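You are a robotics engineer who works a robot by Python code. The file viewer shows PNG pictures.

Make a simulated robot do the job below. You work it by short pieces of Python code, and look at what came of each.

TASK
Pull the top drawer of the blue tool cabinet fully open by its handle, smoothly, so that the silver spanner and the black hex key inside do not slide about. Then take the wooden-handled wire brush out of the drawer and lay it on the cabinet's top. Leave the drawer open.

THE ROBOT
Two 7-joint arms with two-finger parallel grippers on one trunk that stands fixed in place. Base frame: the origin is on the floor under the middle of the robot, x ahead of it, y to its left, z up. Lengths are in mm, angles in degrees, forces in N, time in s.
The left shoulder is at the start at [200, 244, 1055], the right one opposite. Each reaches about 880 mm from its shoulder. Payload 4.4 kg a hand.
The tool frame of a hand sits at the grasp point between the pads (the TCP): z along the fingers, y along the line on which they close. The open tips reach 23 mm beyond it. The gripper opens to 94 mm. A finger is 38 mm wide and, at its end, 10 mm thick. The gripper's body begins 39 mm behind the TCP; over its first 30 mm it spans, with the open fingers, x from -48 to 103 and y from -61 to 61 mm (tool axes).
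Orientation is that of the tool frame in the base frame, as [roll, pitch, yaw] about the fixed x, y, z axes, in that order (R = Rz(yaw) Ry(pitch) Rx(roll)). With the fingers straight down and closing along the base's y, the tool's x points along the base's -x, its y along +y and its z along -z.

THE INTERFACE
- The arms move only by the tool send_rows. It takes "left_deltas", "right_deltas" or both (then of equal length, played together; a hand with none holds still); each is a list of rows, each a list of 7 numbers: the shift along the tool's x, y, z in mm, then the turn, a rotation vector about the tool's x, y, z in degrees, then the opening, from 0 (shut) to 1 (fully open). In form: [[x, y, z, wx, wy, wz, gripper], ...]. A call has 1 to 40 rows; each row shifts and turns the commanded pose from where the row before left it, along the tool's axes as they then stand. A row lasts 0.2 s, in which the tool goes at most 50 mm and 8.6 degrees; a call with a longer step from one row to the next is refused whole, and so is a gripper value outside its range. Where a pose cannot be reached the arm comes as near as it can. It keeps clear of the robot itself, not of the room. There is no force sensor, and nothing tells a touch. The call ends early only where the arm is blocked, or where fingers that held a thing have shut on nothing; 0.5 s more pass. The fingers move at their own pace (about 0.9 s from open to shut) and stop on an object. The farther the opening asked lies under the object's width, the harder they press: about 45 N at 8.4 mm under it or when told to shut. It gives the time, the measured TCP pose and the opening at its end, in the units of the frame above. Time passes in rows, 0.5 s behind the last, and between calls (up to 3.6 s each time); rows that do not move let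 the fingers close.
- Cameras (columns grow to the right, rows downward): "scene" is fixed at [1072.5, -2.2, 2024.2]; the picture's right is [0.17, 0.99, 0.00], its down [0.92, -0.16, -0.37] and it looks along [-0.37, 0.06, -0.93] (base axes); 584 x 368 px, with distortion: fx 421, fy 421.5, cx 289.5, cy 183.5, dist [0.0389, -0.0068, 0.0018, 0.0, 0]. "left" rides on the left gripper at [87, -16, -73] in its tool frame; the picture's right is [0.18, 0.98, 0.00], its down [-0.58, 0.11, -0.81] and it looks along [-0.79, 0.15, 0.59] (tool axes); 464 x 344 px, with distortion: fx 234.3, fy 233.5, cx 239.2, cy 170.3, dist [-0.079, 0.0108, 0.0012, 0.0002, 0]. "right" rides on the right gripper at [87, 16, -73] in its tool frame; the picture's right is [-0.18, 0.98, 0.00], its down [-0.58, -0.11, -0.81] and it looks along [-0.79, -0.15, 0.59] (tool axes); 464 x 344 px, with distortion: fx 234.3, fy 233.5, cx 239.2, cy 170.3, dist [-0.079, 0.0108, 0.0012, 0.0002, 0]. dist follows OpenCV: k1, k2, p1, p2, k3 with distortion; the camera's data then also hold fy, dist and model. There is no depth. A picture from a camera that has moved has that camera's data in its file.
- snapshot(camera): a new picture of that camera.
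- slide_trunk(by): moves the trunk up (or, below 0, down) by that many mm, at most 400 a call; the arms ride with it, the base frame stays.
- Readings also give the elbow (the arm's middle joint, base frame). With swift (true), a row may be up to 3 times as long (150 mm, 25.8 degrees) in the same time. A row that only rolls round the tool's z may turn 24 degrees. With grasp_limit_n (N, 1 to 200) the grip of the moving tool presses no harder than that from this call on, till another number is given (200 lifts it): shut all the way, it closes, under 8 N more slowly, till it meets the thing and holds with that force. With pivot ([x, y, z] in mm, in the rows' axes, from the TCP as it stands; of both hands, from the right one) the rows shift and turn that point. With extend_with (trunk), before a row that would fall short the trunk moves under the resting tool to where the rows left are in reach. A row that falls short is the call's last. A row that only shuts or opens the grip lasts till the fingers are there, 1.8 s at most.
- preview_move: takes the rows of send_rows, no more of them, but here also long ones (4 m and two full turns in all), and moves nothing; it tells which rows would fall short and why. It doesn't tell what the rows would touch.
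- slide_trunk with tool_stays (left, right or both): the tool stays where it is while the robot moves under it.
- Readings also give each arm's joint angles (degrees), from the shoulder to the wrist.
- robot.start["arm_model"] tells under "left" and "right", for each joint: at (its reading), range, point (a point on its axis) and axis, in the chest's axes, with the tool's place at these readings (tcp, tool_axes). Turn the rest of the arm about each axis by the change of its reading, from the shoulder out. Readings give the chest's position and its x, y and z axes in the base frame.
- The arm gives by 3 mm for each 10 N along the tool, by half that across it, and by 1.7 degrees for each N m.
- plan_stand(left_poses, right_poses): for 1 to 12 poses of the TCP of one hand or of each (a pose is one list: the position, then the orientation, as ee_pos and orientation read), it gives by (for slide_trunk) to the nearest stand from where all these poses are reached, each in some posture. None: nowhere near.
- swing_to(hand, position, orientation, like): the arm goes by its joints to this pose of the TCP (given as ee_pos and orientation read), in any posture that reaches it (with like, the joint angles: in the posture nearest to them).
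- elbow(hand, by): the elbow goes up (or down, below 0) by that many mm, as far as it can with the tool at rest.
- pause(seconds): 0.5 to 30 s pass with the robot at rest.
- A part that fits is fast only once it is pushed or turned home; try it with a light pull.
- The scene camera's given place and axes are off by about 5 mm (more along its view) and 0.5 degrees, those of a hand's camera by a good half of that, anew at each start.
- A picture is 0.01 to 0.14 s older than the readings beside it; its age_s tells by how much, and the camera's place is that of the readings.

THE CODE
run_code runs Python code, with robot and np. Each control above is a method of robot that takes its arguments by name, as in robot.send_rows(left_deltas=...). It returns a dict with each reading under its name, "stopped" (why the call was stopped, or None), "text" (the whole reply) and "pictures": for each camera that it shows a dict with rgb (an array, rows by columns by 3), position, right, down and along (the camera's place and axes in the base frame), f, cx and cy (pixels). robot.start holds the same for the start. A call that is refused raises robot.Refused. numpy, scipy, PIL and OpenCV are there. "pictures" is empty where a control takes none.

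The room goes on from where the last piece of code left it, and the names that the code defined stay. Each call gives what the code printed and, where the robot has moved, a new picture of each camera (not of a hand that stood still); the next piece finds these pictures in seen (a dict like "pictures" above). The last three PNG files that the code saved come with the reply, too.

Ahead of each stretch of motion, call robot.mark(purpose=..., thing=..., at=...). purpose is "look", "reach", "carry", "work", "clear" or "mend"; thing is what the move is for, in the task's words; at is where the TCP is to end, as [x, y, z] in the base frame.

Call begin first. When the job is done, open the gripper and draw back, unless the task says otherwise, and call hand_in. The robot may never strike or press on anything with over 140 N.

Request:
begin()

```text
The code runs in /workdir/runs/start0.
clock: 0.0
left_ee_pos: [369.4, 383.2, 1130.3]
left_orientation: [179.9, 0.0, 180.0]
left_gripper_width: 94.2
left_joint angles: [-32.7, 87.8, 118.6, 137.2, 134.7, -115.2, 53.1]
left_elbow: [167.8, 613.2, 1125.6]
right_ee_pos: [457.6, 36.2, 1177.4]
right_orientation: [180.0, 0.1, 179.9]
right_gripper_width: 93.9
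right_joint angles: [140.9, 34.9, -43.2, 114.7, -58.6, 115.2, -57.4]
right_elbow: [597.6, -233.3, 1174.4]
trunk travel left (down, up): [-67.0, 321.0]
chest position: [190.9, -0.2, 1057.1]
chest axes: [[0.7842, -0.0002, -0.6206], [0.0002, 1.0, 0.0], [0.6206, -0.0001, 0.7842]]
at 0 s; pictures: scene, right, left
```

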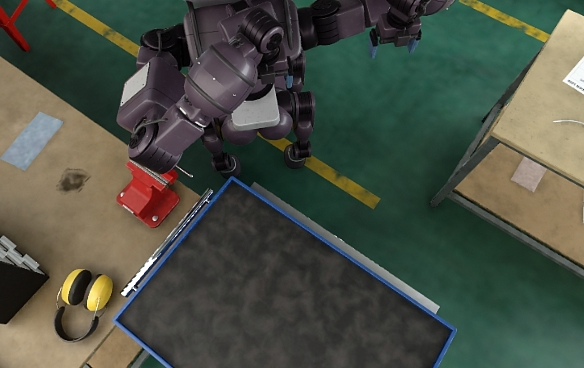

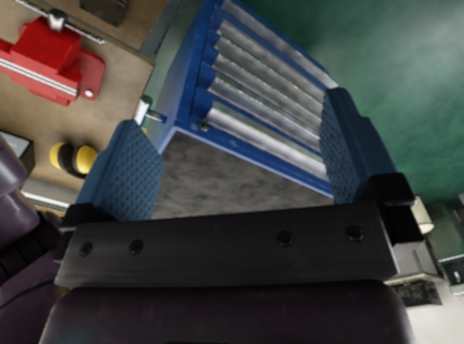

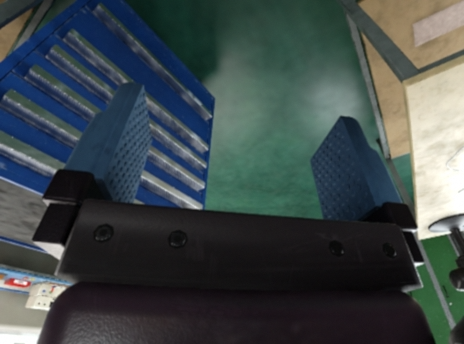

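```python
from PIL import Image
import cv2, os
S=robot.start
print(S.keys())
print(S['text'])
for k,p in S['pictures'].items():
    print(k,{a:b for a,b in p.items() if a!='rgb'})
    im=Image.fromarray(p['rgb']); im=im.resize((im.width*3,im.height*3),Image.LANCZOS); im.save(f'{k}0.png')
print(S['arm_model'])
```

```text
dict_keys(['stopped', 'text', 'clock', 'left_ee_pos', 'left_orientation', 'left_gripper_width', 'left_joint angles', 'left_elbow', 'right_ee_pos', 'right_orientation', 'right_gripper_width', 'right_joint angles', 'right_elbow', 'trunk travel left (down, up)', 'chest position', 'chest axes', 'pictures', 'arm_model'])
clock: 0.0
left_ee_pos: [369.4, 383.2, 1130.3]
left_orientation: [179.9, 0.0, 180.0]
left_gripper_width: 94.2
left_joint angles: [-32.7, 87.8, 118.6, 137.2, 134.7, -115.2, 53.1]
left_elbow: [167.8, 613.2, 1125.6]
right_ee_pos: [457.6, 36.2, 1177.4]
right_orientation: [180.0, 0.1, 179.9]
right_gripper_width: 93.9
right_joint angles: [140.9, 34.9, -43.2, 114.7, -58.6, 115.2, -57.4]
right_elbow: [597.6, -233.3, 1174.4]
trunk travel left (down, up): [-67.0, 321.0]
chest position: [190.9, -0.2, 1057.1]
chest axes: [[0.7842, -0.0002, -0.6206], [0.0002, 1.0, 0.0], [0.6206, -0.0001, 0.7842]]
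scene {'position': array([1072.5,   -2.2, 2024.2]), 'right': array([0.1679, 0.9858, 0.    ]), 'down': array([ 0.9157, -0.156 , -0.3704]), 'along': array([-0.3652,  0.0622, -0.9289]), 'f': 421.0, 'cx': 289.5, 'cy': 183.5, 'fy': 421.5, 'dist': array([ 0.0389, -0.0068,  0.0018,  0.    ,  0.    ]), 'model': 'radial', 'age_s': 0.102}
right {'position': array([ 370.4,   52.5, 1252. ]), 'right': array([1.851e-01, 9.827e-01, 4.000e-04]), 'down': array([ 0.5816, -0.1099,  0.806 ]), 'along': array([ 0.7921, -0.1489, -0.5919]), 'f': 234.3, 'cx': 239.2, 'cy': 170.3, 'fy': 233.5, 'dist': array([-0.079 ,  0.0108,  0.0012,  0.0002,  0.    ]), 'model': 'radial', 'age_s': 0.117}
left {'position': array([ 284.6,  365.8, 1202.5]), 'right': array([-1.846e-01,  9.828e-01, -2.000e-04]), 'down': array([0.5811, 0.1093, 0.8064]), 'along': array([ 0.7926,  0.1488, -0.5913]), 'f': 234.3, 'cx': 239.2, 'cy': 170.3, 'fy': 233.5, 'dist': array([-0.079 ,  0.0108,  0.0012,  0.0002,  0.    ]), 'model': 'radial', 'age_s': 0.119}
{'left': {'at': [-32.66, 87.78, 118.58, 137.21, 134.68, -115.17, 53.15], 'range': [[-66.0, 170.0], [-23.0, 147.0], [-147.0, 147.0], [2.0, 144.0], [-164.0, 164.0], [-115.0, 115.0], [-172.0, 172.0]], 'point': [[20.0, 170.8, 0.0], [8.2, 243.8, 3.3], [-11.9, 354.3, 4.6], [-57.5, 612.0, 39.2], [-42.5, 552.9, 136.8], [-4.5, 382.7, 294.4], [29.6, 382.7, 251.2]], 'axis': [[0.0, -0.9553, -0.2955], [0.8419, 0.1595, -0.5155], [0.1794, -0.9837, -0.0114], [0.9828, 0.1797, -0.0429], [-0.1617, 0.7243, -0.6703], [-0.6275, -0.5997, -0.4966], [-0.6206, 0.0, 0.7841]], 'slides': [False, False, False, False, False, False, False], 'tcp': [96.0, 382.7, 167.3], 'tool_axes': [[-0.7841, 0.0001, -0.6206], [0.0001, 1.0, 0.0001], [0.6206, 0.0, -0.7841]]}, 'right': {'at': [140.88, 34.89, -43.2, 114.71, -58.55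, 115.16, -57.41], 'range': [[-66.0, 170.0], [-23.0, 147.0], [-147.0, 147.0], [2.0, 144.0], [-164.0, 164.0], [-115.0, 115.0], [-172.0, 172.0]], 'point': [[20.0, -170.8, 0.0], [33.8, -233.3, 37.1], [101.3, -241.4, 126.5], [245.1, -234.7, 347.8], [185.2, -141.7, 379.5], [33.5, 37.6, 386.8], [67.6, 37.6, 343.7]], 'axis': [[0.0, -0.9553, 0.2955], [0.7758, -0.1865, -0.6028], [0.6011, -0.072, 0.7959], [-0.6709, -0.5865, 0.4537], [-0.6457, 0.7629, 0.0314], [-0.661, -0.538, -0.5231], [0.6205, 0.0001, -0.7842]], 'slides': [False, False, False, False, False, False, False], 'tcp': [134.0, 37.6, 259.8], 'tool_axes': [[-0.7842, 0.0008, -0.6205], [0.0005, 1.0, 0.0006], [0.6205, 0.0001, -0.7842]]}}
at 0 s; pictures: scene0.png, right0.png, left0.png
```

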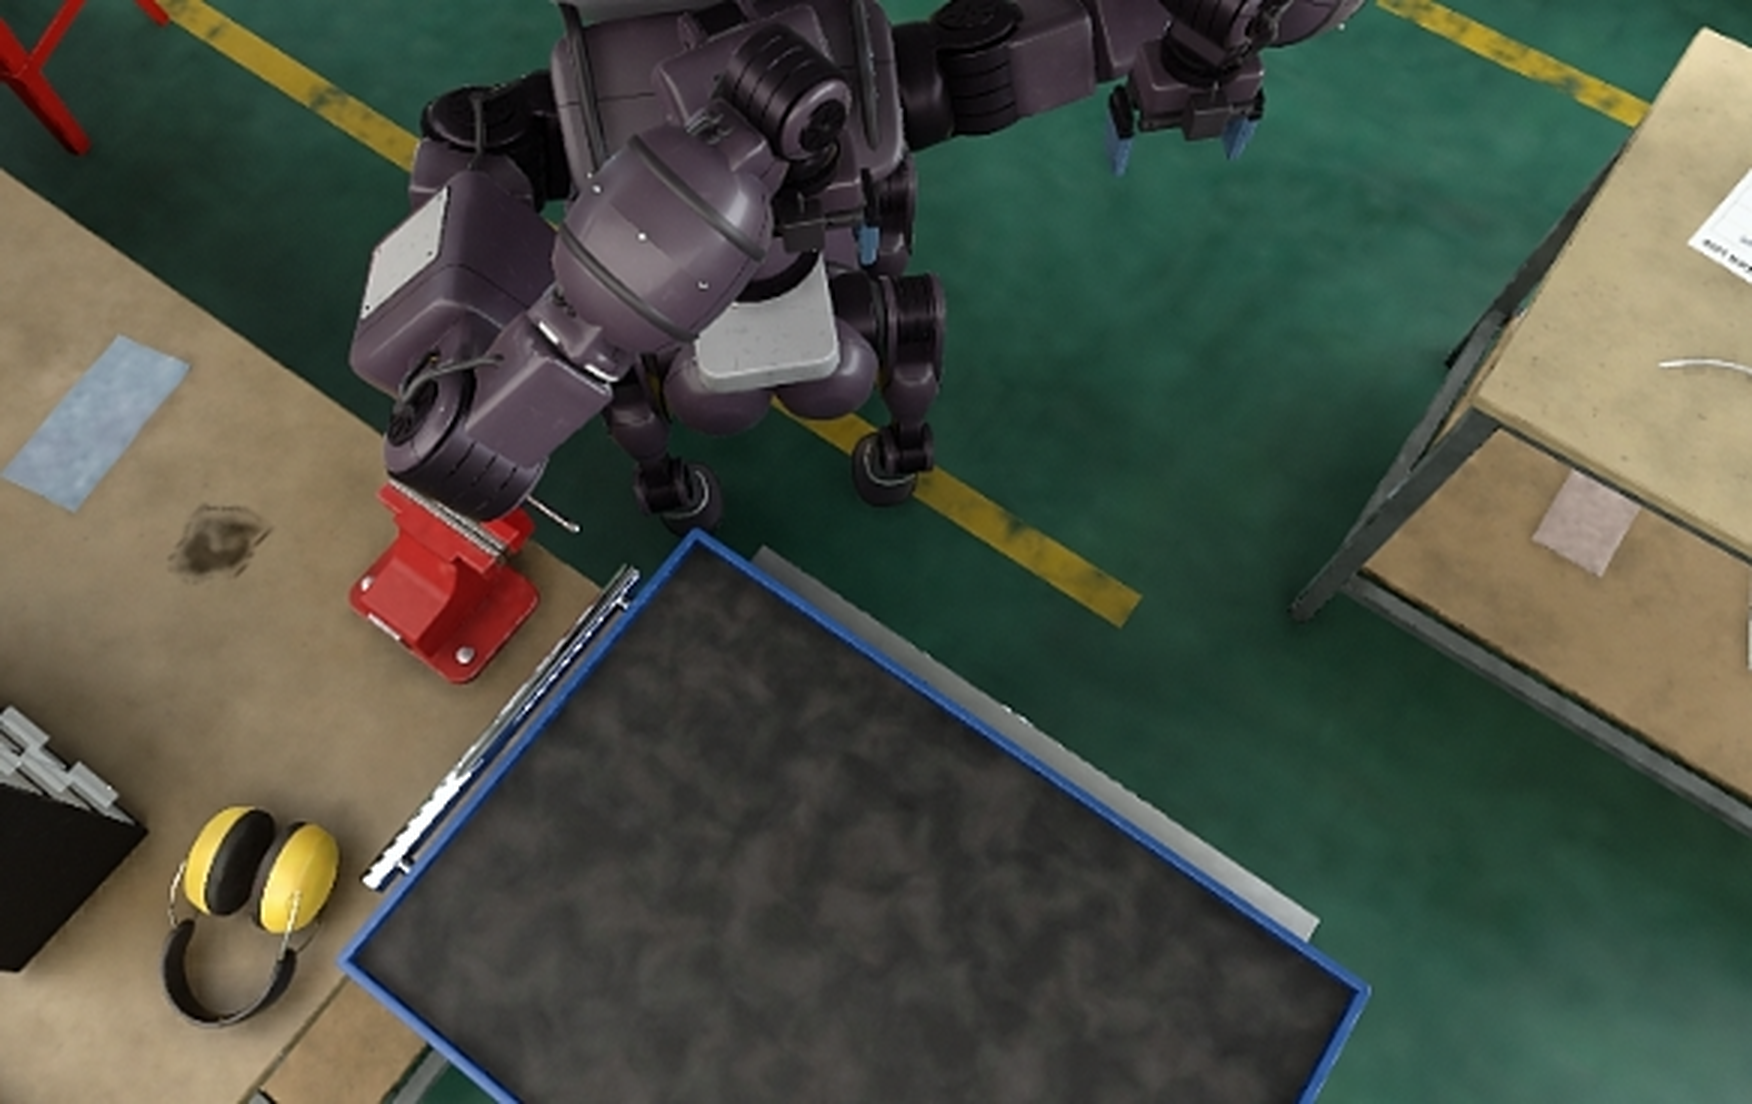

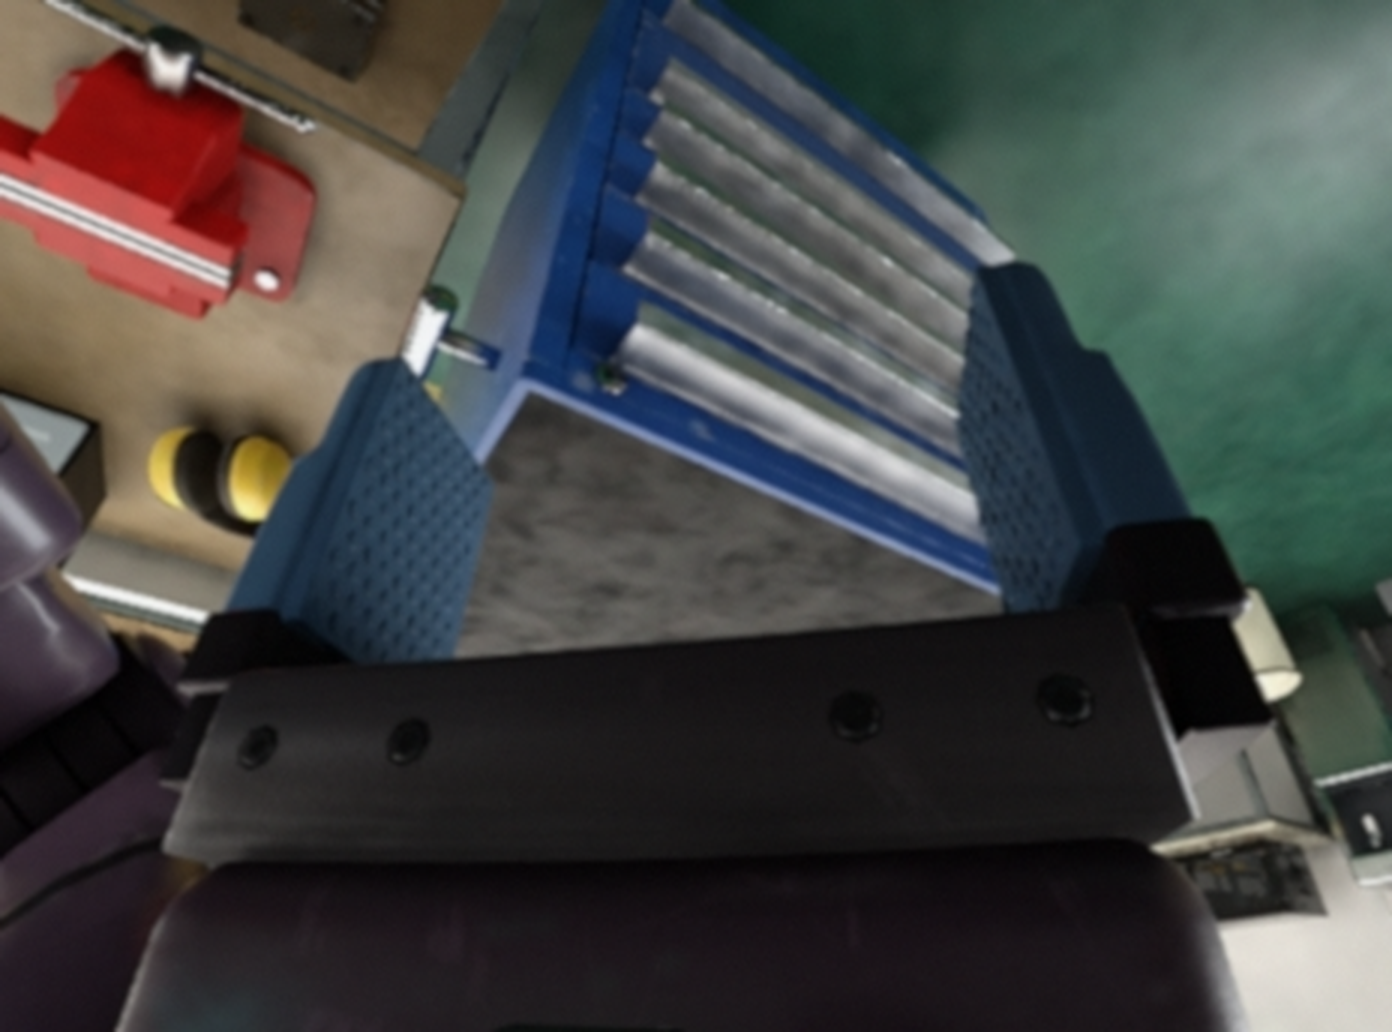

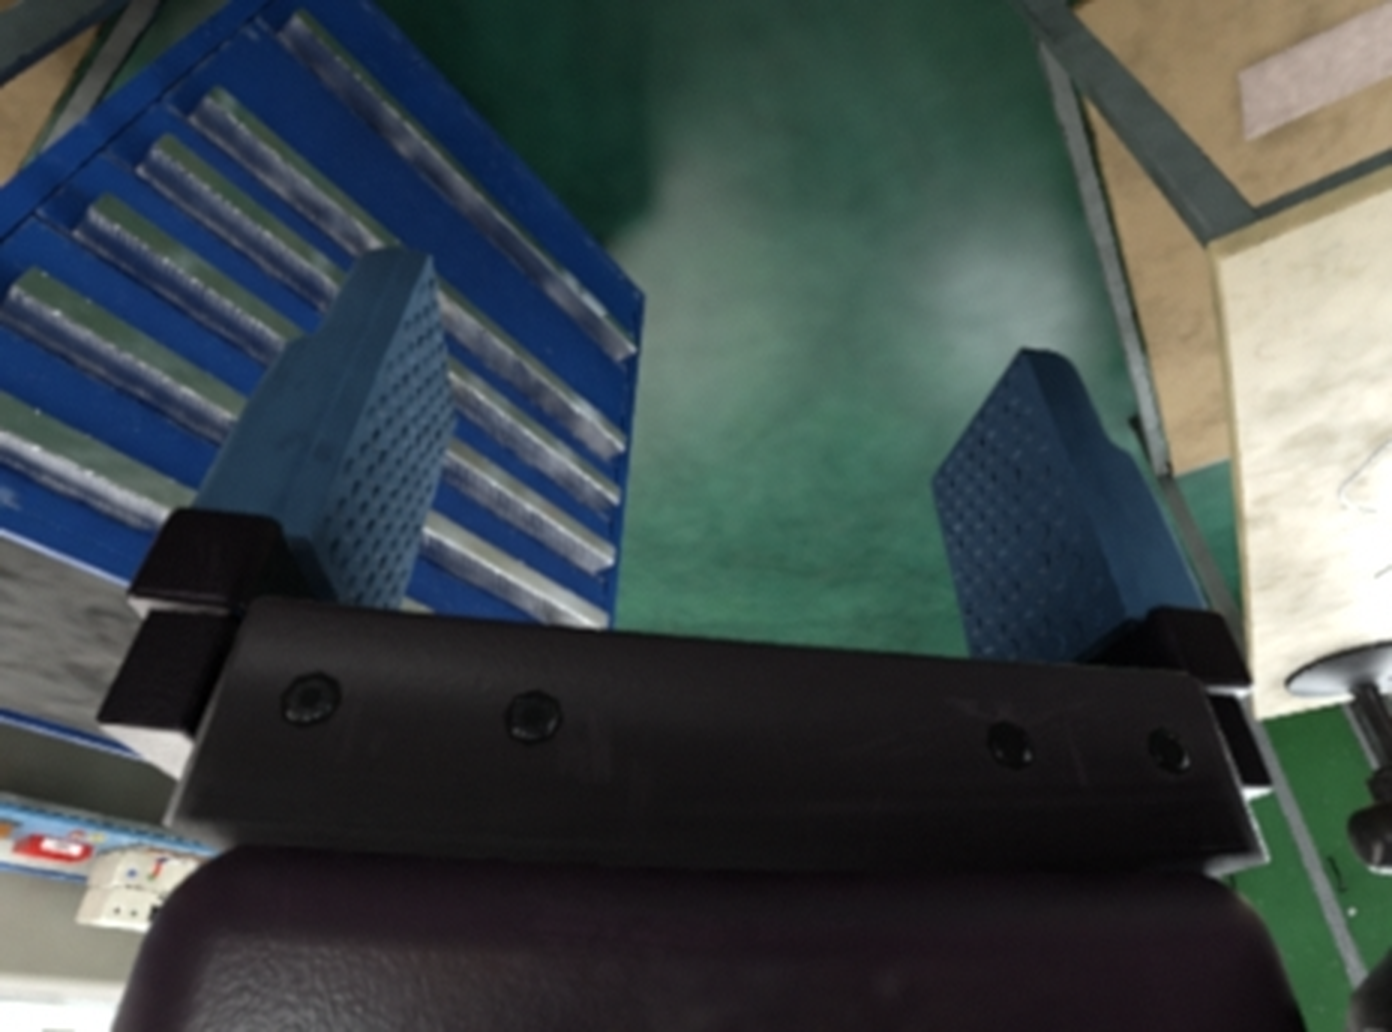

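```python
from scipy.spatial.transform import Rotation as Rot
np.set_printoptions(precision=1,suppress=True)
def Kof(p): return np.array([[p['f'],0,p['cx']],[0,p.get('fy',p['f']),p['cy']],[0,0,1]])
def ray(p,uv):
    x,y=cv2.undistortPoints(np.array([[uv]],float),Kof(p),np.array(p['dist'],float))[0,0]
    d=x*p['right']+y*p['down']+p['along']; return np.array(p['position'],float),d/np.linalg.norm(d)
def onz(p,uv,z):
    o,d=ray(p,uv); return o+d*(z-o[2])/d[2]
def tri(*obs):
    A=np.zeros((3,3));b=np.zeros(3);rs=[ray(p,uv) for p,uv in obs]
    for o,d in rs:
        M=np.eye(3)-np.outer(d,d);A+=M;b+=M@o
    X=np.linalg.solve(A,b)
    return X,[round(float(np.linalg.norm(np.cross(X-o,d))),1) for o,d in rs]
def proj(p,X):
    X=np.atleast_2d(X).astype(float)-p['position']
    C=np.stack([X@p['right'],X@p['down'],X@p['along']],1)
    return cv2.projectPoints(C,np.zeros(3),np.zeros(3),Kof(p),np.array(p['dist'],float))[0][:,0]
def crop(p,box,s,name,pts=None,gam=1.0,lines=None):
    x0,y0,x1,y1=box
    a=p['rgb'][y0:y1,x0:x1]
    a=(255*(a/255.)**gam).astype(np.uint8)
    a=cv2.resize(a,None,fx=s,fy=s,interpolation=cv2.INTER_CUBIC)
    st=10 if x1-x0<=160 else 20
    for x in range((x0//st+1)*st,x1,st):
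        X=int((x-x0+.5)*s);cv2.line(a,(X,0),(X,8),(255,255,0),1);cv2.putText(a,str(x),(X-12,20),0,.4,(255,255,0),1)
    for y in range((y0//st+1)*st,y1,st):
        Y=int((y-y0+.5)*s);cv2.line(a,(0,Y),(8,Y),(255,255,0),1);cv2.putText(a,str(y),(10,Y+4),0,.4,(255,255,0),1)
    f=lambda u,v:(int((u-x0+.5)*s),int((v-y0+.5)*s))
    if pts is not None:
        for u,v in pts: cv2.circle(a,f(u,v),3,(255,0,0),-1)
    if lines is not None:
        for A,B in lines:
            q=proj(p,np.linspace(A,B,30))
            for i in range(29): cv2.line(a,f(*q[i]),f(*q[i+1]),(255,0,0),1)
    Image.fromarray(a).save(name)
P0=S['pictures']
c=lambda u,v:((u+.5)/3-.5,(v+.5)/3-.5)
print(tri((P0['scene'],c(697,529)),(P0['right'],c(527,380))))
print(tri((P0['scene'],c(765,545)),(P0['right'],c(640,302))))
print(tri((P0['scene'],c(765,545)),(P0['right'],c(636,323))))
crop(P0['right'],(160,60,280,170),9,'a.png')
crop(P0['scene'],(200,160,320,240),9,'b.png')
crop(P0['left'],(0,0,130,200),6,'c.png',gam=.7)
```

```text
(array([608. , -88.8, 972.5]), [7.8, 7.8])
(array([611.4, -31.5, 915.1]), [7.3, 7.3])
(array([616.2, -32.7, 927.9]), [8.8, 8.8])
at 0 s; pictures: a.png, b.png, c.png
```

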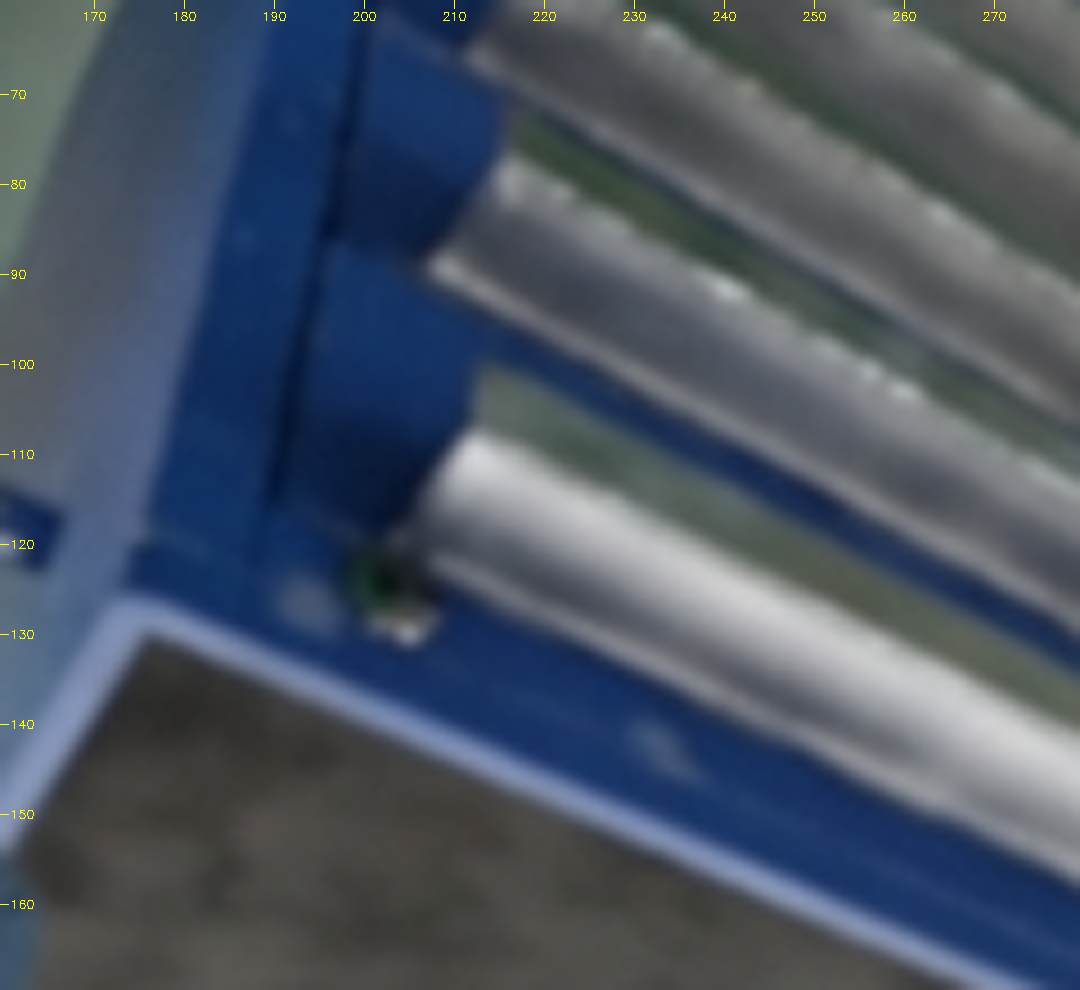

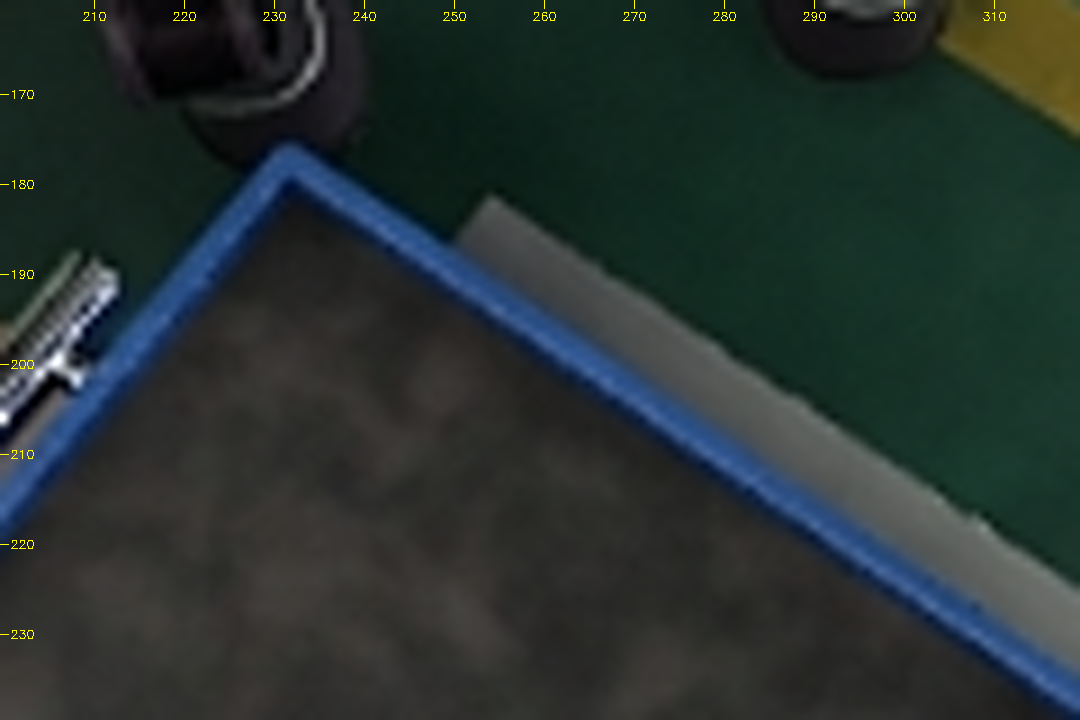

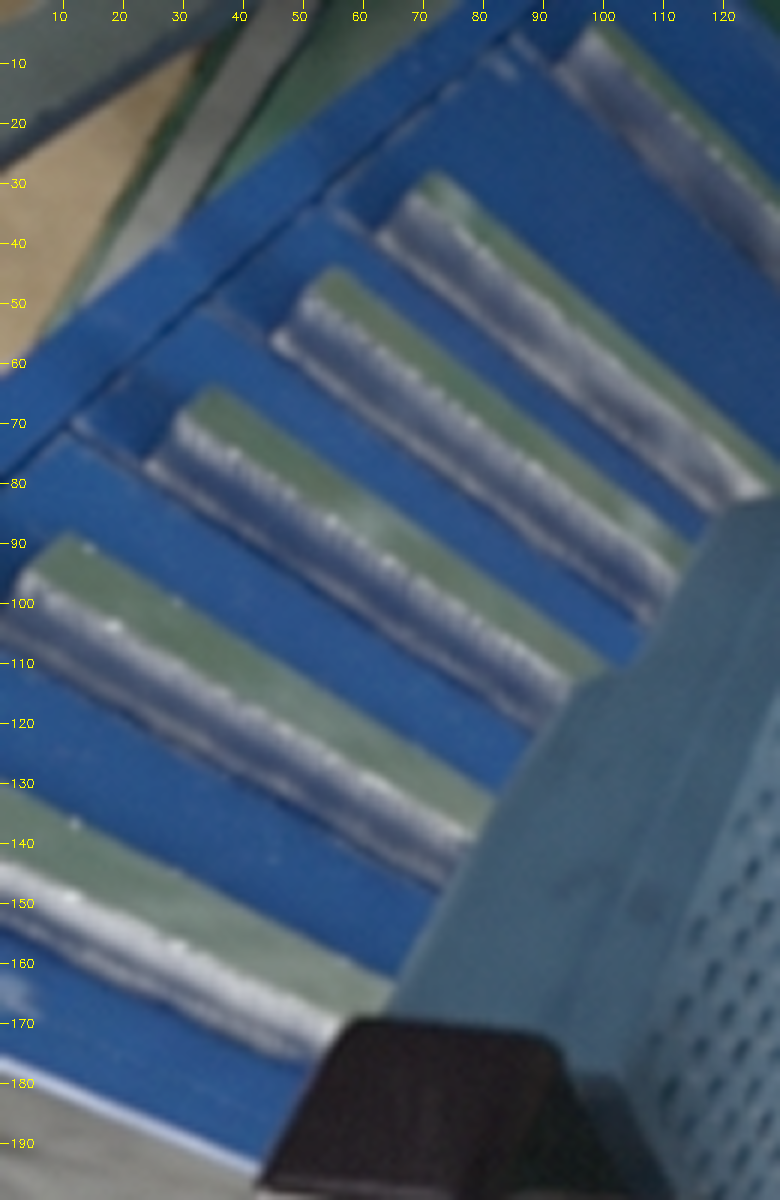

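```python
crop(P0['right'],(185,0,265,100),11,'a.png',gam=.8)
crop(P0['scene'],(400,280,480,368),11,'b.png',gam=.8)
crop(P0['left'],(150,85,230,215),9,'c.png',gam=.7)
```

```text
at 0 s; pictures: a.png, b.png, c.png
```

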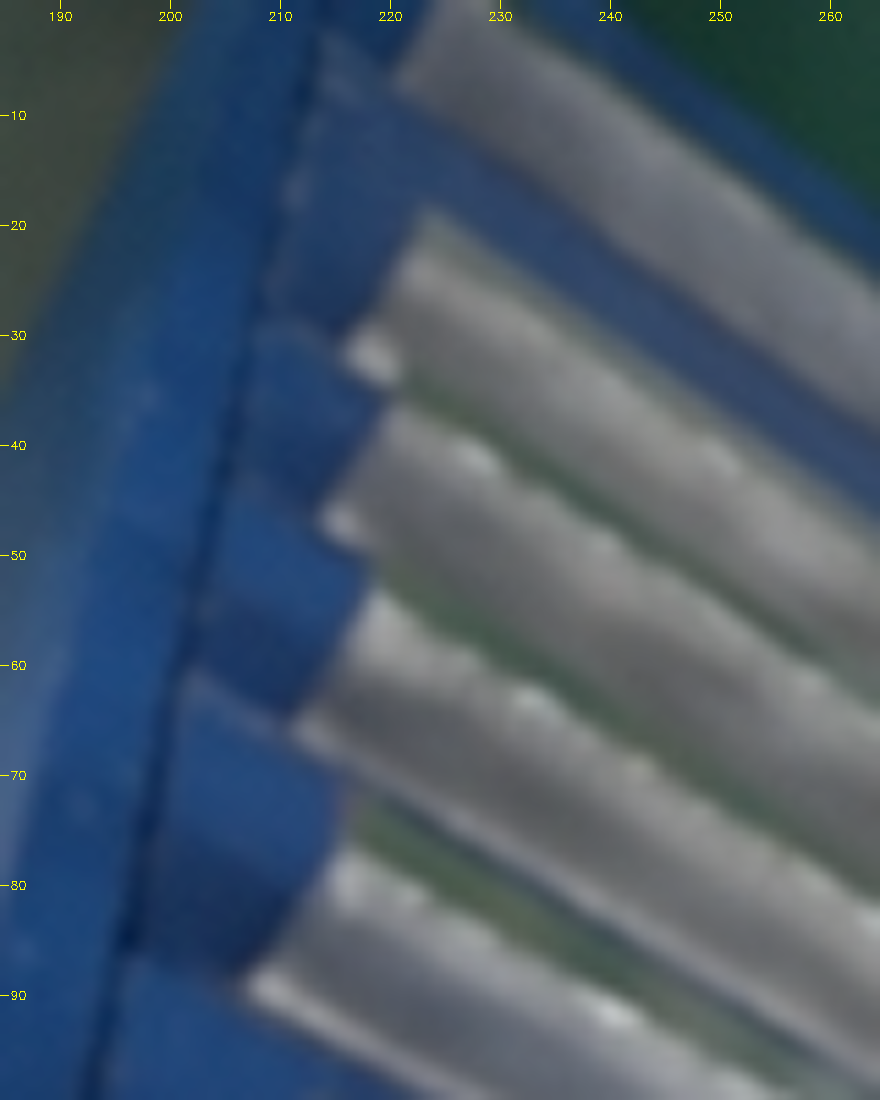

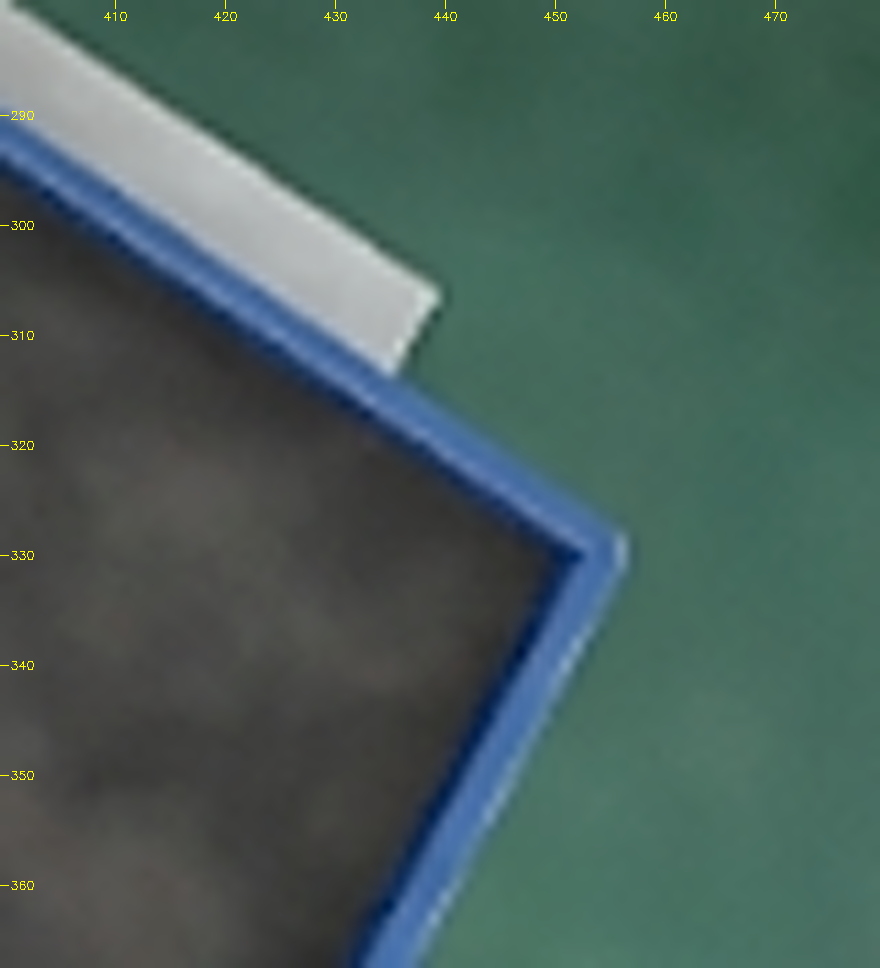

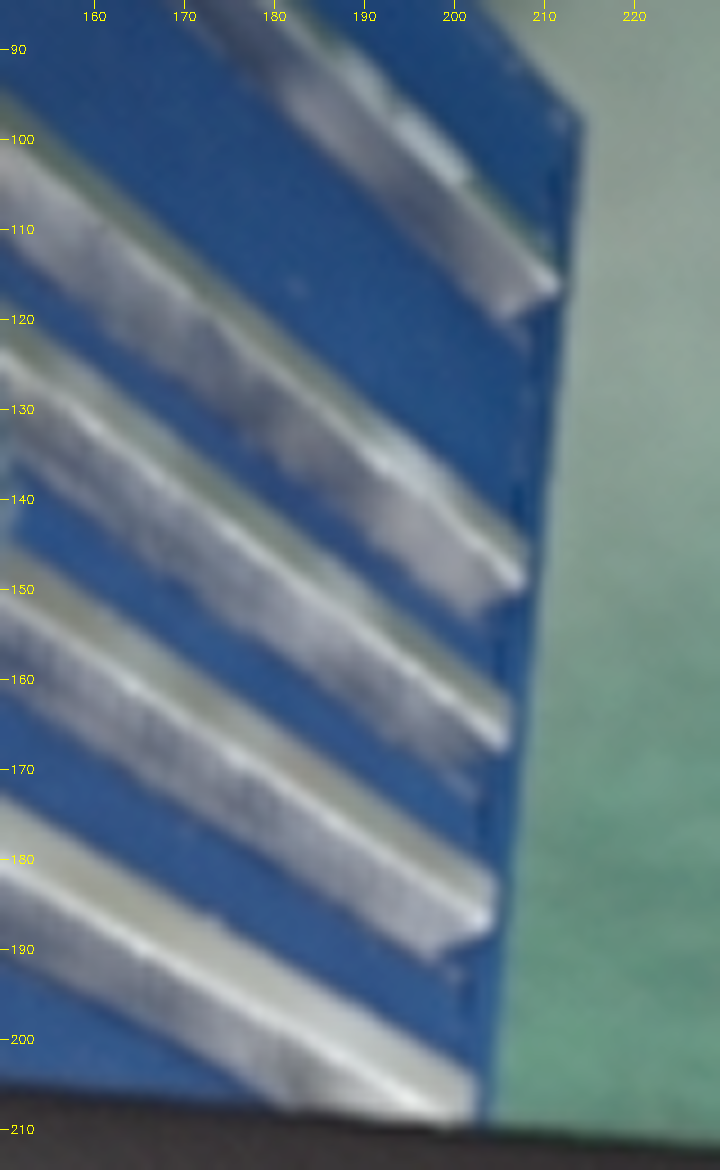

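```python
def Rof(o): return Rot.from_euler('xyz',o,degrees=True).as_matrix()
def tips(r,h):
    R=Rof(r[h+'_orientation']);p=np.array(r[h+'_ee_pos']);w=r[h+'_gripper_width']/2
    return np.array([p+R@np.array([x,s*(w+t),23]) for x in(-19,19) for s in(-1,1) for t in(0,10)])
crop(P0['scene'],(355,10,435,70),13,'a.png',gam=.7,pts=proj(P0['scene'],tips(S,'left')))
crop(P0['scene'],(240,45,320,105),13,'b.png',gam=.7,pts=proj(P0['scene'],tips(S,'right')))
crop(P0['scene'],(100,280,190,368),10,'c.png',gam=.8)
```

```text
at 0 s; pictures: a.png, b.png, c.png
```

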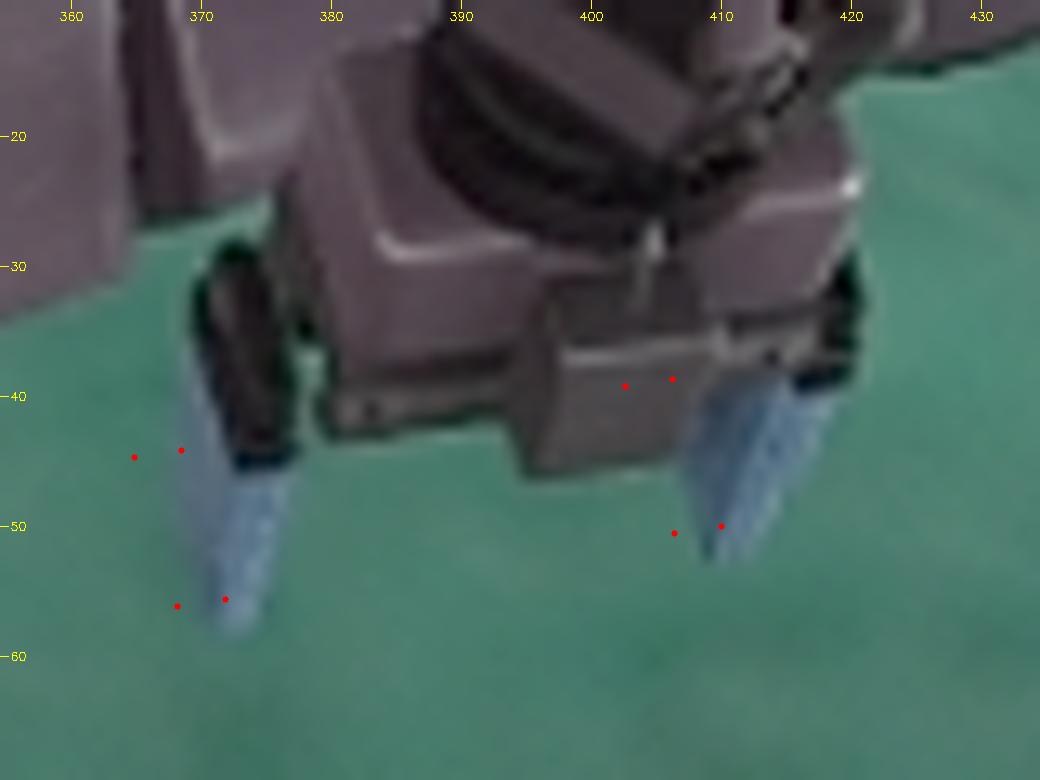

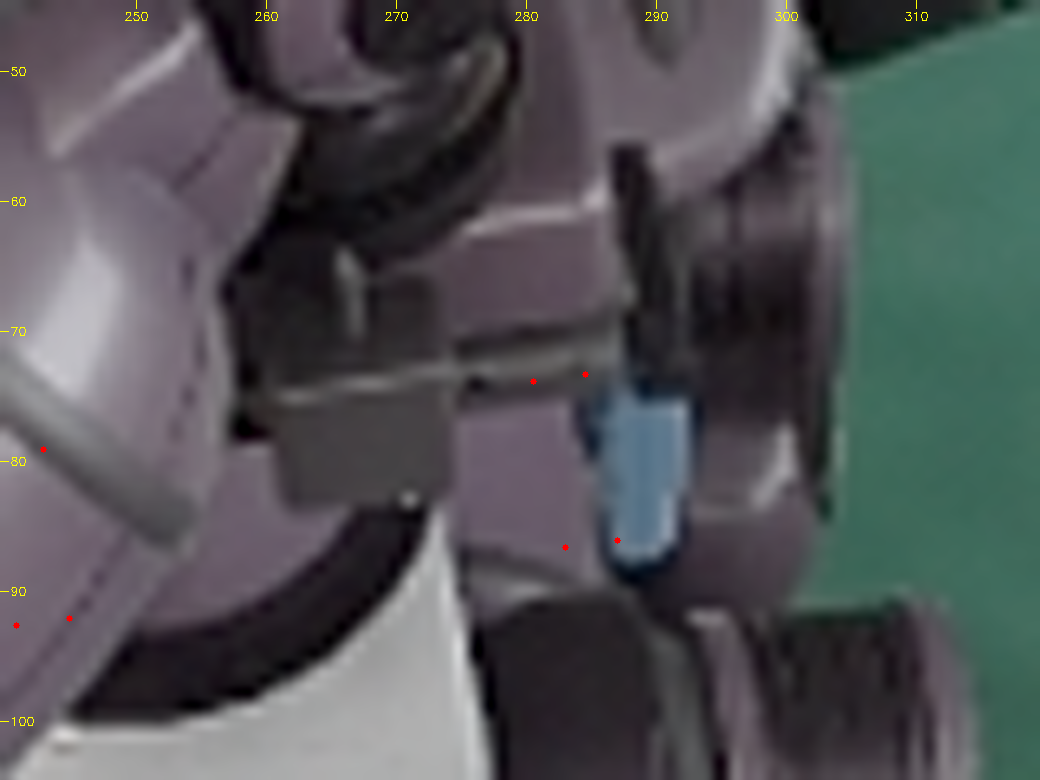

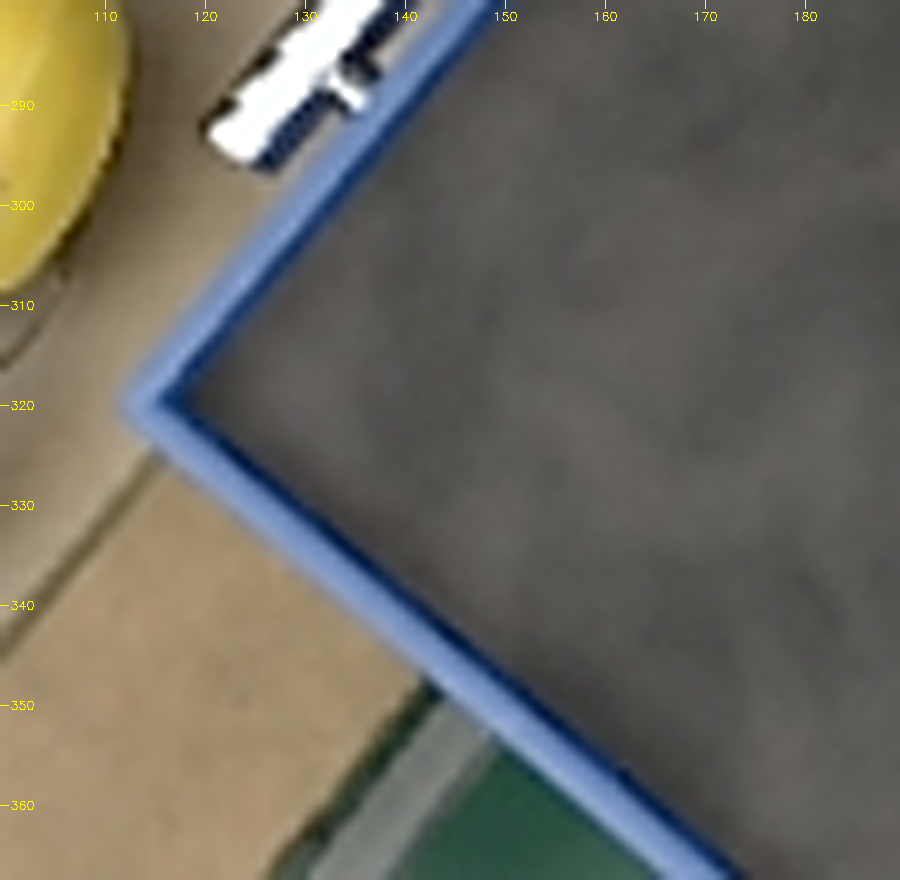

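```python
from scipy.optimize import least_squares
def adj(p,d):
    # d: shift in camera axes (mm), rotation in camera axes (deg)
    A=np.stack([p['right'],p['down'],p['along']],1)
    B=A@Rot.from_rotvec(d[3:],degrees=True).as_matrix()
    q=dict(p);q['position']=p['position']+A@d[:3];q['right'],q['down'],q['along']=B.T;return q
names=['cx','cy','H','yaw','W','D','a','pr','nf','hl','z1','z2','z3','z4','z5','z6']
x0=np.array([608,-88,972,45,660,460,45,30,0,20,925,850,770,690,600,400.])
def W_(m,u,n,z):
    t=np.radians(m['yaw']);U=np.array([np.cos(t),np.sin(t),0]);N=np.array([-np.sin(t),np.cos(t),0])
    return np.array([m['cx'],m['cy'],0])+u*U+n*N+np.array([0,0,z])
PICS={'s0':('scene',P0['scene']),'r0':('right',P0['right']),'l0':('left',P0['left'])}
OBS=[]  # pic, expr, uv, sigma
def ob(p,e,uv,s=.7): OBS.append((p,e,uv,s))
ob('s0','0,0,H',(231.7,174.7));ob('s0','W,0,H',(457.5,329));ob('s0','0,-D,H',(110.8,320.3))
ob('s0','a,pr,z1',(254.2,181));ob('s0','W-a,pr,z1',(440,306.2))
ob('r0','0,0,H',(173,124.7))
ob('r0','a,pr,z1',(211.8,107.3));ob('r0','a,pr,z1-hl',(213.3,99.8));ob('r0','a,nf,z1',(203,119.5),2)
ob('r0','a,pr,z2',(215.3,77.3));ob('r0','a,pr,z2-hl',(216.7,71.3));ob('r0','a,nf,z2',(206.7,89.7))
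ob('r0','a,pr,z3',(218,53));ob('r0','a,nf,z3',(210.7,66))
ob('r0','a,pr,z4',(220,35.5));ob('r0','a,nf,z4',(213.3,47.2))
ob('r0','a,nf,z5',(215.3,32));ob('r0','a,pr,z5-hl',(223,18.3));ob('r0','a,nf,z6',(220,7.3))
ob('l0','a,pr,z2-hl',(10.5,88.3));ob('l0','a,pr,z2',(3.3,94.3))
ob('l0','a,pr,z3-hl',(35,63.5));ob('l0','a,pr,z3',(29,68.3));ob('l0','a,nf,z3',(23.5,77.3))
ob('l0','a,pr,z4-hl',(55.5,43.7));ob('l0','a,pr,z4',(50,47.7));ob('l0','a,nf,z4',(44.5,56.7))
ob('l0','a,pr,z5-hl',(72.5,27.7));ob('l0','a,pr,z5',(67.7,31.3));ob('l0','a,nf,z5',(62,39.5))
ob('l0','a,pr,z6-hl',(100.5,2.5));ob('l0','a,pr,z6',(97.3,4.7));ob('l0','a,nf,z6',(91.7,11.5))
ob('l0','W-a,pr,z3',(204.3,187.3));ob('l0','W-a,pr,z3-hl',(204.8,182));ob('l0','W-a,nf,z3',(197.5,191.5))
ob('l0','W-a,pr,z4',(206,167.5));ob('l0','W-a,pr,z5',(208,150));ob('l0','W-a,nf,z5',(202,153.5));ob('l0','W-a,pr,z6',(212,117));ob('l0','W-a,nf,z6',(206,120.3))
LINES=[] # pic, e1, e2, uv, sigma
def ln(p,e1,e2,uv,s=.7): LINES.append((p,e1,e2,uv,s))
ln('r0','0,0,H','W,0,H',(275,169.3));ln('r0','a,pr,z1-hl','W-a,pr,z1-hl',(279,134));ln('r0','a,pr,z1','W-a,pr,z1',(279,141));ln('r0','a,nf,z1','W-a,nf,z1',(279,157.8))
ln('l0','0,0,H','W,0,H',(0,175.3));ln('l0','0,0,H','W,0,H',(42,192.5));ln('l0','a,pr,z1-hl','W-a,pr,z1-hl',(0,130.5));ln('l0','a,pr,z1-hl','W-a,pr,z1-hl',(64,162.5));ln('l0','a,nf,z1','W-a,nf,z1',(0,152.5),1)
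ln('s0','W,0,H','W,-D,H',(437.5,367))
FIX=[]
def tp(r,h,v): return np.array(r[h+'_ee_pos'])+Rof(r[h+'_orientation'])@np.array(v,float)
FIX+=[('s0',tp(S,'left',[-19,-52,23]),(372.5,58.5),1),('s0',tp(S,'left',[-19,52,23]),(410.7,53),1),('s0',tp(S,'right',[-19,52,23]),(288.7,89),1)]
CAMS=['scene','right','left']
def unpack(x):
    m=dict(zip(names,x[:len(names)]));d={c:x[len(names)+6*i:len(names)+6*i+6] for i,c in enumerate(CAMS)};return m,d
def res(x):
    m,d=unpack(x);Q={k:adj(p,d[c]) for k,(c,p) in PICS.items()};r=[]
    E=lambda e:W_(m,*eval(e,{},m))
    for p,e,uv,s in OBS: r+=list((proj(Q[p],E(e))[0]-uv)/s)
    for p,X,uv,s in FIX: r+=list((proj(Q[p],X)[0]-uv)/s)
    for p,e1,e2,uv,s in LINES:
        o,dd=ray(Q[p],uv);nn=np.cross(E(e1)-o,E(e2)-o);nn/=np.linalg.norm(nn);r.append(nn@dd*Q[p]['f']/s)
    r+=list(d['scene']/[4,4,7,.4,.4,.4])+list(d['right']/[2,2,3,.25,.25,.25])+list(d['left']/[2,2,3,.25,.25,.25])
    return np.array(r)
sol=least_squares(res,np.r_[x0,np.zeros(18)],loss='soft_l1')
m,dc=unpack(sol.x);sd=np.sqrt(np.diag(np.linalg.inv(sol.jac.T@sol.jac)))
for k,s in zip(names,sd):print(k,round(m[k],1),'+-',round(s,1))
np.set_printoptions(precision=2);print(dc);print(res(sol.x))
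```

```text
cx 600.3 +- 2.4
cy -94.2 +- 3.0
H 974.4 +- 2.8
yaw 44.9 +- 0.2
W 679.9 +- 5.5
D 459.3 +- 4.4
a 48.3 +- 1.2
pr 33.3 +- 1.4
nf -2.0 +- 1.7
hl 22.5 +- 1.2
z1 932.8 +- 3.0
z2 840.1 +- 3.7
z3 746.3 +- 4.4
z4 653.7 +- 5.2
z5 561.6 +- 6.1
z6 357.9 +- 8.2
{'scene': array([-1.43, -0.77, -8.17,  0.23, -0.47,  0.15]), 'right': array([ 2.1 , -0.49,  0.8 ,  0.07,  0.06,  0.03]), 'left': array([ 0.33,  0.49,  0.03,  0.11,  0.03, -0.1 ])}
[-0.65  0.37  0.14 -0.13 -0.14 -0.12 -0.23 -0.05 -0.17 -0.14  0.56 -0.32
  0.53  0.04 -0.3  -0.93 -0.27  0.48  0.43 -0.32 -0.56 -0.58  0.24  0.39
  0.44  1.   -0.4   0.05  0.64  0.15 -0.06  0.12  0.41  0.19 -0.63 -0.44
 -0.7  -0.36 -0.39 -0.44  0.25  0.89  0.01 -0.53  0.72  0.39  0.21 -0.06
 -0.57 -0.1   0.78  0.42 -0.04 -0.44 -1.04  0.3   0.37  0.25 -0.23 -0.01
 -0.5  -0.6   0.24 -0.33 -0.16  0.14  0.    0.51  0.05  0.76 -0.5  -1.48
  0.6   0.09  0.45 -0.23 -0.18 -0.75 -0.14  0.24  0.17  0.16  0.61  0.03
  0.38 -0.23  0.13  0.22 -0.15 -0.58 -1.13  0.84  0.09 -0.38  0.53 -0.57
  0.    0.08 -0.36 -0.19 -1.17  0.58 -1.17  0.39  1.05 -0.25  0.27  0.3
  0.23  0.12  0.16  0.25  0.01  0.46  0.13 -0.38]
at 0 s; pictures: none, as the robot has not moved
```

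```python
np.set_printoptions(precision=1)
from scipy.spatial.transform import Slerp
def axes(m):
    t=np.radians(m['yaw']);return np.array([np.cos(t),np.sin(t),0]),np.array([-np.sin(t),np.cos(t),0])
U,N=axes(m);Z=np.array([0,0,1.])
def cab(X,mm=None):
    mm=mm or m;U,N=axes(mm);d=np.array(X,float)-[mm['cx'],mm['cy'],0];return np.array([d@U,d@N,d[2]])
def rows_from(p,R,poses):
    out=[]
    for q,Q,g in poses:
        out.append([*map(float,R.T@(q-p)),*map(float,Rot.from_matrix(R.T@Q).as_rotvec(degrees=True)),float(g)]);p,R=q,Q
    return out
def bez(P,t):
    P=[np.array(a,float) for a in P]
    while len(P)>1:P=[a*(1-t)+b*t for a,b in zip(P,P[1:])]
    return P[0]
ss=lambda t:(lambda t:t*t*(3-2*t))(np.clip(t,0,1))
def slerp(A,B,t): return A@Rot.from_rotvec(Rot.from_matrix(A.T@B).as_rotvec()*t).as_matrix()
def eul(R): return Rot.from_matrix(R).as_euler('xyz',degrees=True)
def stat(rows):
    a=np.array(rows);print(len(rows),'rows; max',np.linalg.norm(a[:,:3],axis=1).max().round(1),'mm',np.linalg.norm(a[:,3:6],axis=1).max().round(1),'deg')
pL=np.array(S['left_ee_pos']);RL=Rof(S['left_orientation'])
Rh=np.stack([-U,-Z,-N],1)
zh=m['z1']-m['hl']/2
pre=W_(m,340,95,zh)
n=20
poses=[(bez([pL,W_(m,325,260,zh+15),pre],ss(i/n)),slerp(RL,Rh,ss(i/(n-1))),1-(1-.62)*ss(i/n)) for i in range(1,n+1)]
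rowsA=rows_from(pL,RL,poses);stat(rowsA)
ext=[(W_(m,340,k,zh),Rh,.6) for k in [60,27,75,125,175,225,275,325,375,425,460]]
r=robot.preview_move(left_deltas=rows_from(pL,RL,poses+ext));print(r['text'])
print(pre,eul(Rh))
```

```text
20 rows; max 39.1 mm 7.8 deg
every row is in reach
[774.  213.1 921.5] [ -90.     0.  -135.1]
at 0 s; pictures: scene
```

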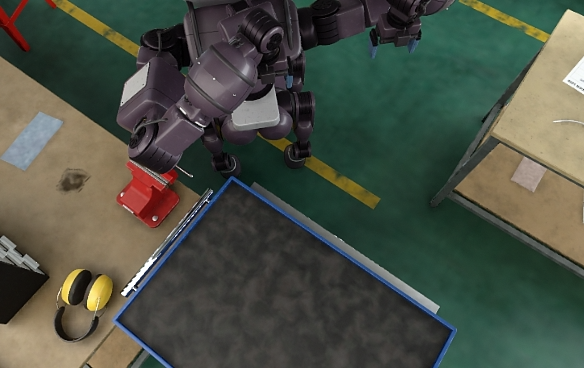

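```python
def cal(p,cn): return adj(p,dc[cn])
sc=cal(P0['scene'],'scene');lc=cal(P0['left'],'left')
X,e=tri((sc,c(1478,398)),(lc,c(1218,256)));print(X,e,cab(X))
for uv in [(1703,30),(1750,535)]:
    Y=onz(sc,c(*uv),X[2]);print(Y,cab(Y))
print('leg foot',onz(sc,c(1300,615),0))
print('far corner',onz(lc,c(1258,715),X[2]),'stand',onz(lc,c(1290,683),X[2]))
crop(P0['scene'],(420,0,584,280),4,'a.png')
crop(P0['left'],(340,0,464,344),3,'b.png')
# arm FK
def fk(r,h,q=None):
    A=S['arm_model'][h];q=np.array(r[h+'_joint angles'] if q is None else q)-A['at']
    T=np.eye(4);pts=[]
    for i in range(7):
        p=np.array(A['point'][i]);pts.append((T@np.r_[p,1])[:3])
        R=Rot.from_rotvec(np.array(A['axis'][i])*q[i],degrees=True).as_matrix();M=np.eye(4);M[:3,:3]=R;M[:3,3]=p-R@p;T=T@M
    pts.append((T@np.r_[A['tcp'],1])[:3])
    C=np.array(r['chest axes']).T
    return np.array(pts)@C.T+r['chest position'],C@T[:3,:3]@np.array(A['tool_axes']).T
print(fk(S,'left'));print(fk(S,'right')[0])
```

```text
[496.6 782.2 754.6] [0.8, 0.8] [545.5 693.8 754.6]
[  39.9 1235.   754.6] [ 541.8 1336.9  754.6]
[ 705.7 1004.8  754.6] [850.7 703.7 754.6]
leg foot [500.7 812.7   0. ]
far corner [1337.8 1624.8  754.6] stand [1191.  1553.3  754.6]
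(array([[ 206.6,  170.6, 1044.7],
       [ 199.4,  243.6, 1054.6],
       [ 184.5,  354.1, 1068.1],
       [ 170.4,  611.8, 1123.7],
       [ 242.7,  552.7, 1190.9],
       [ 370.3,  382.4, 1290.8],
       [ 370.2,  382.4, 1235.7],
       [ 370.1,  382.5, 1128.7]]), array([[-1.,  0., -0.],
       [ 0.,  1.,  0.],
       [ 0.,  0., -1.]]))
[[ 206.5 -171.  1044.7]
 [ 240.4 -233.5 1065.2]
 [ 348.8 -241.6 1093.5]
 [ 598.9 -235.  1177.9]
 [ 571.6 -142.  1239.9]
 [ 457.2   37.3 1339.8]
 [ 457.3   37.3 1284.8]
 [ 457.4   37.3 1177.8]]
at 0 s; pictures: a.png, b.png
```

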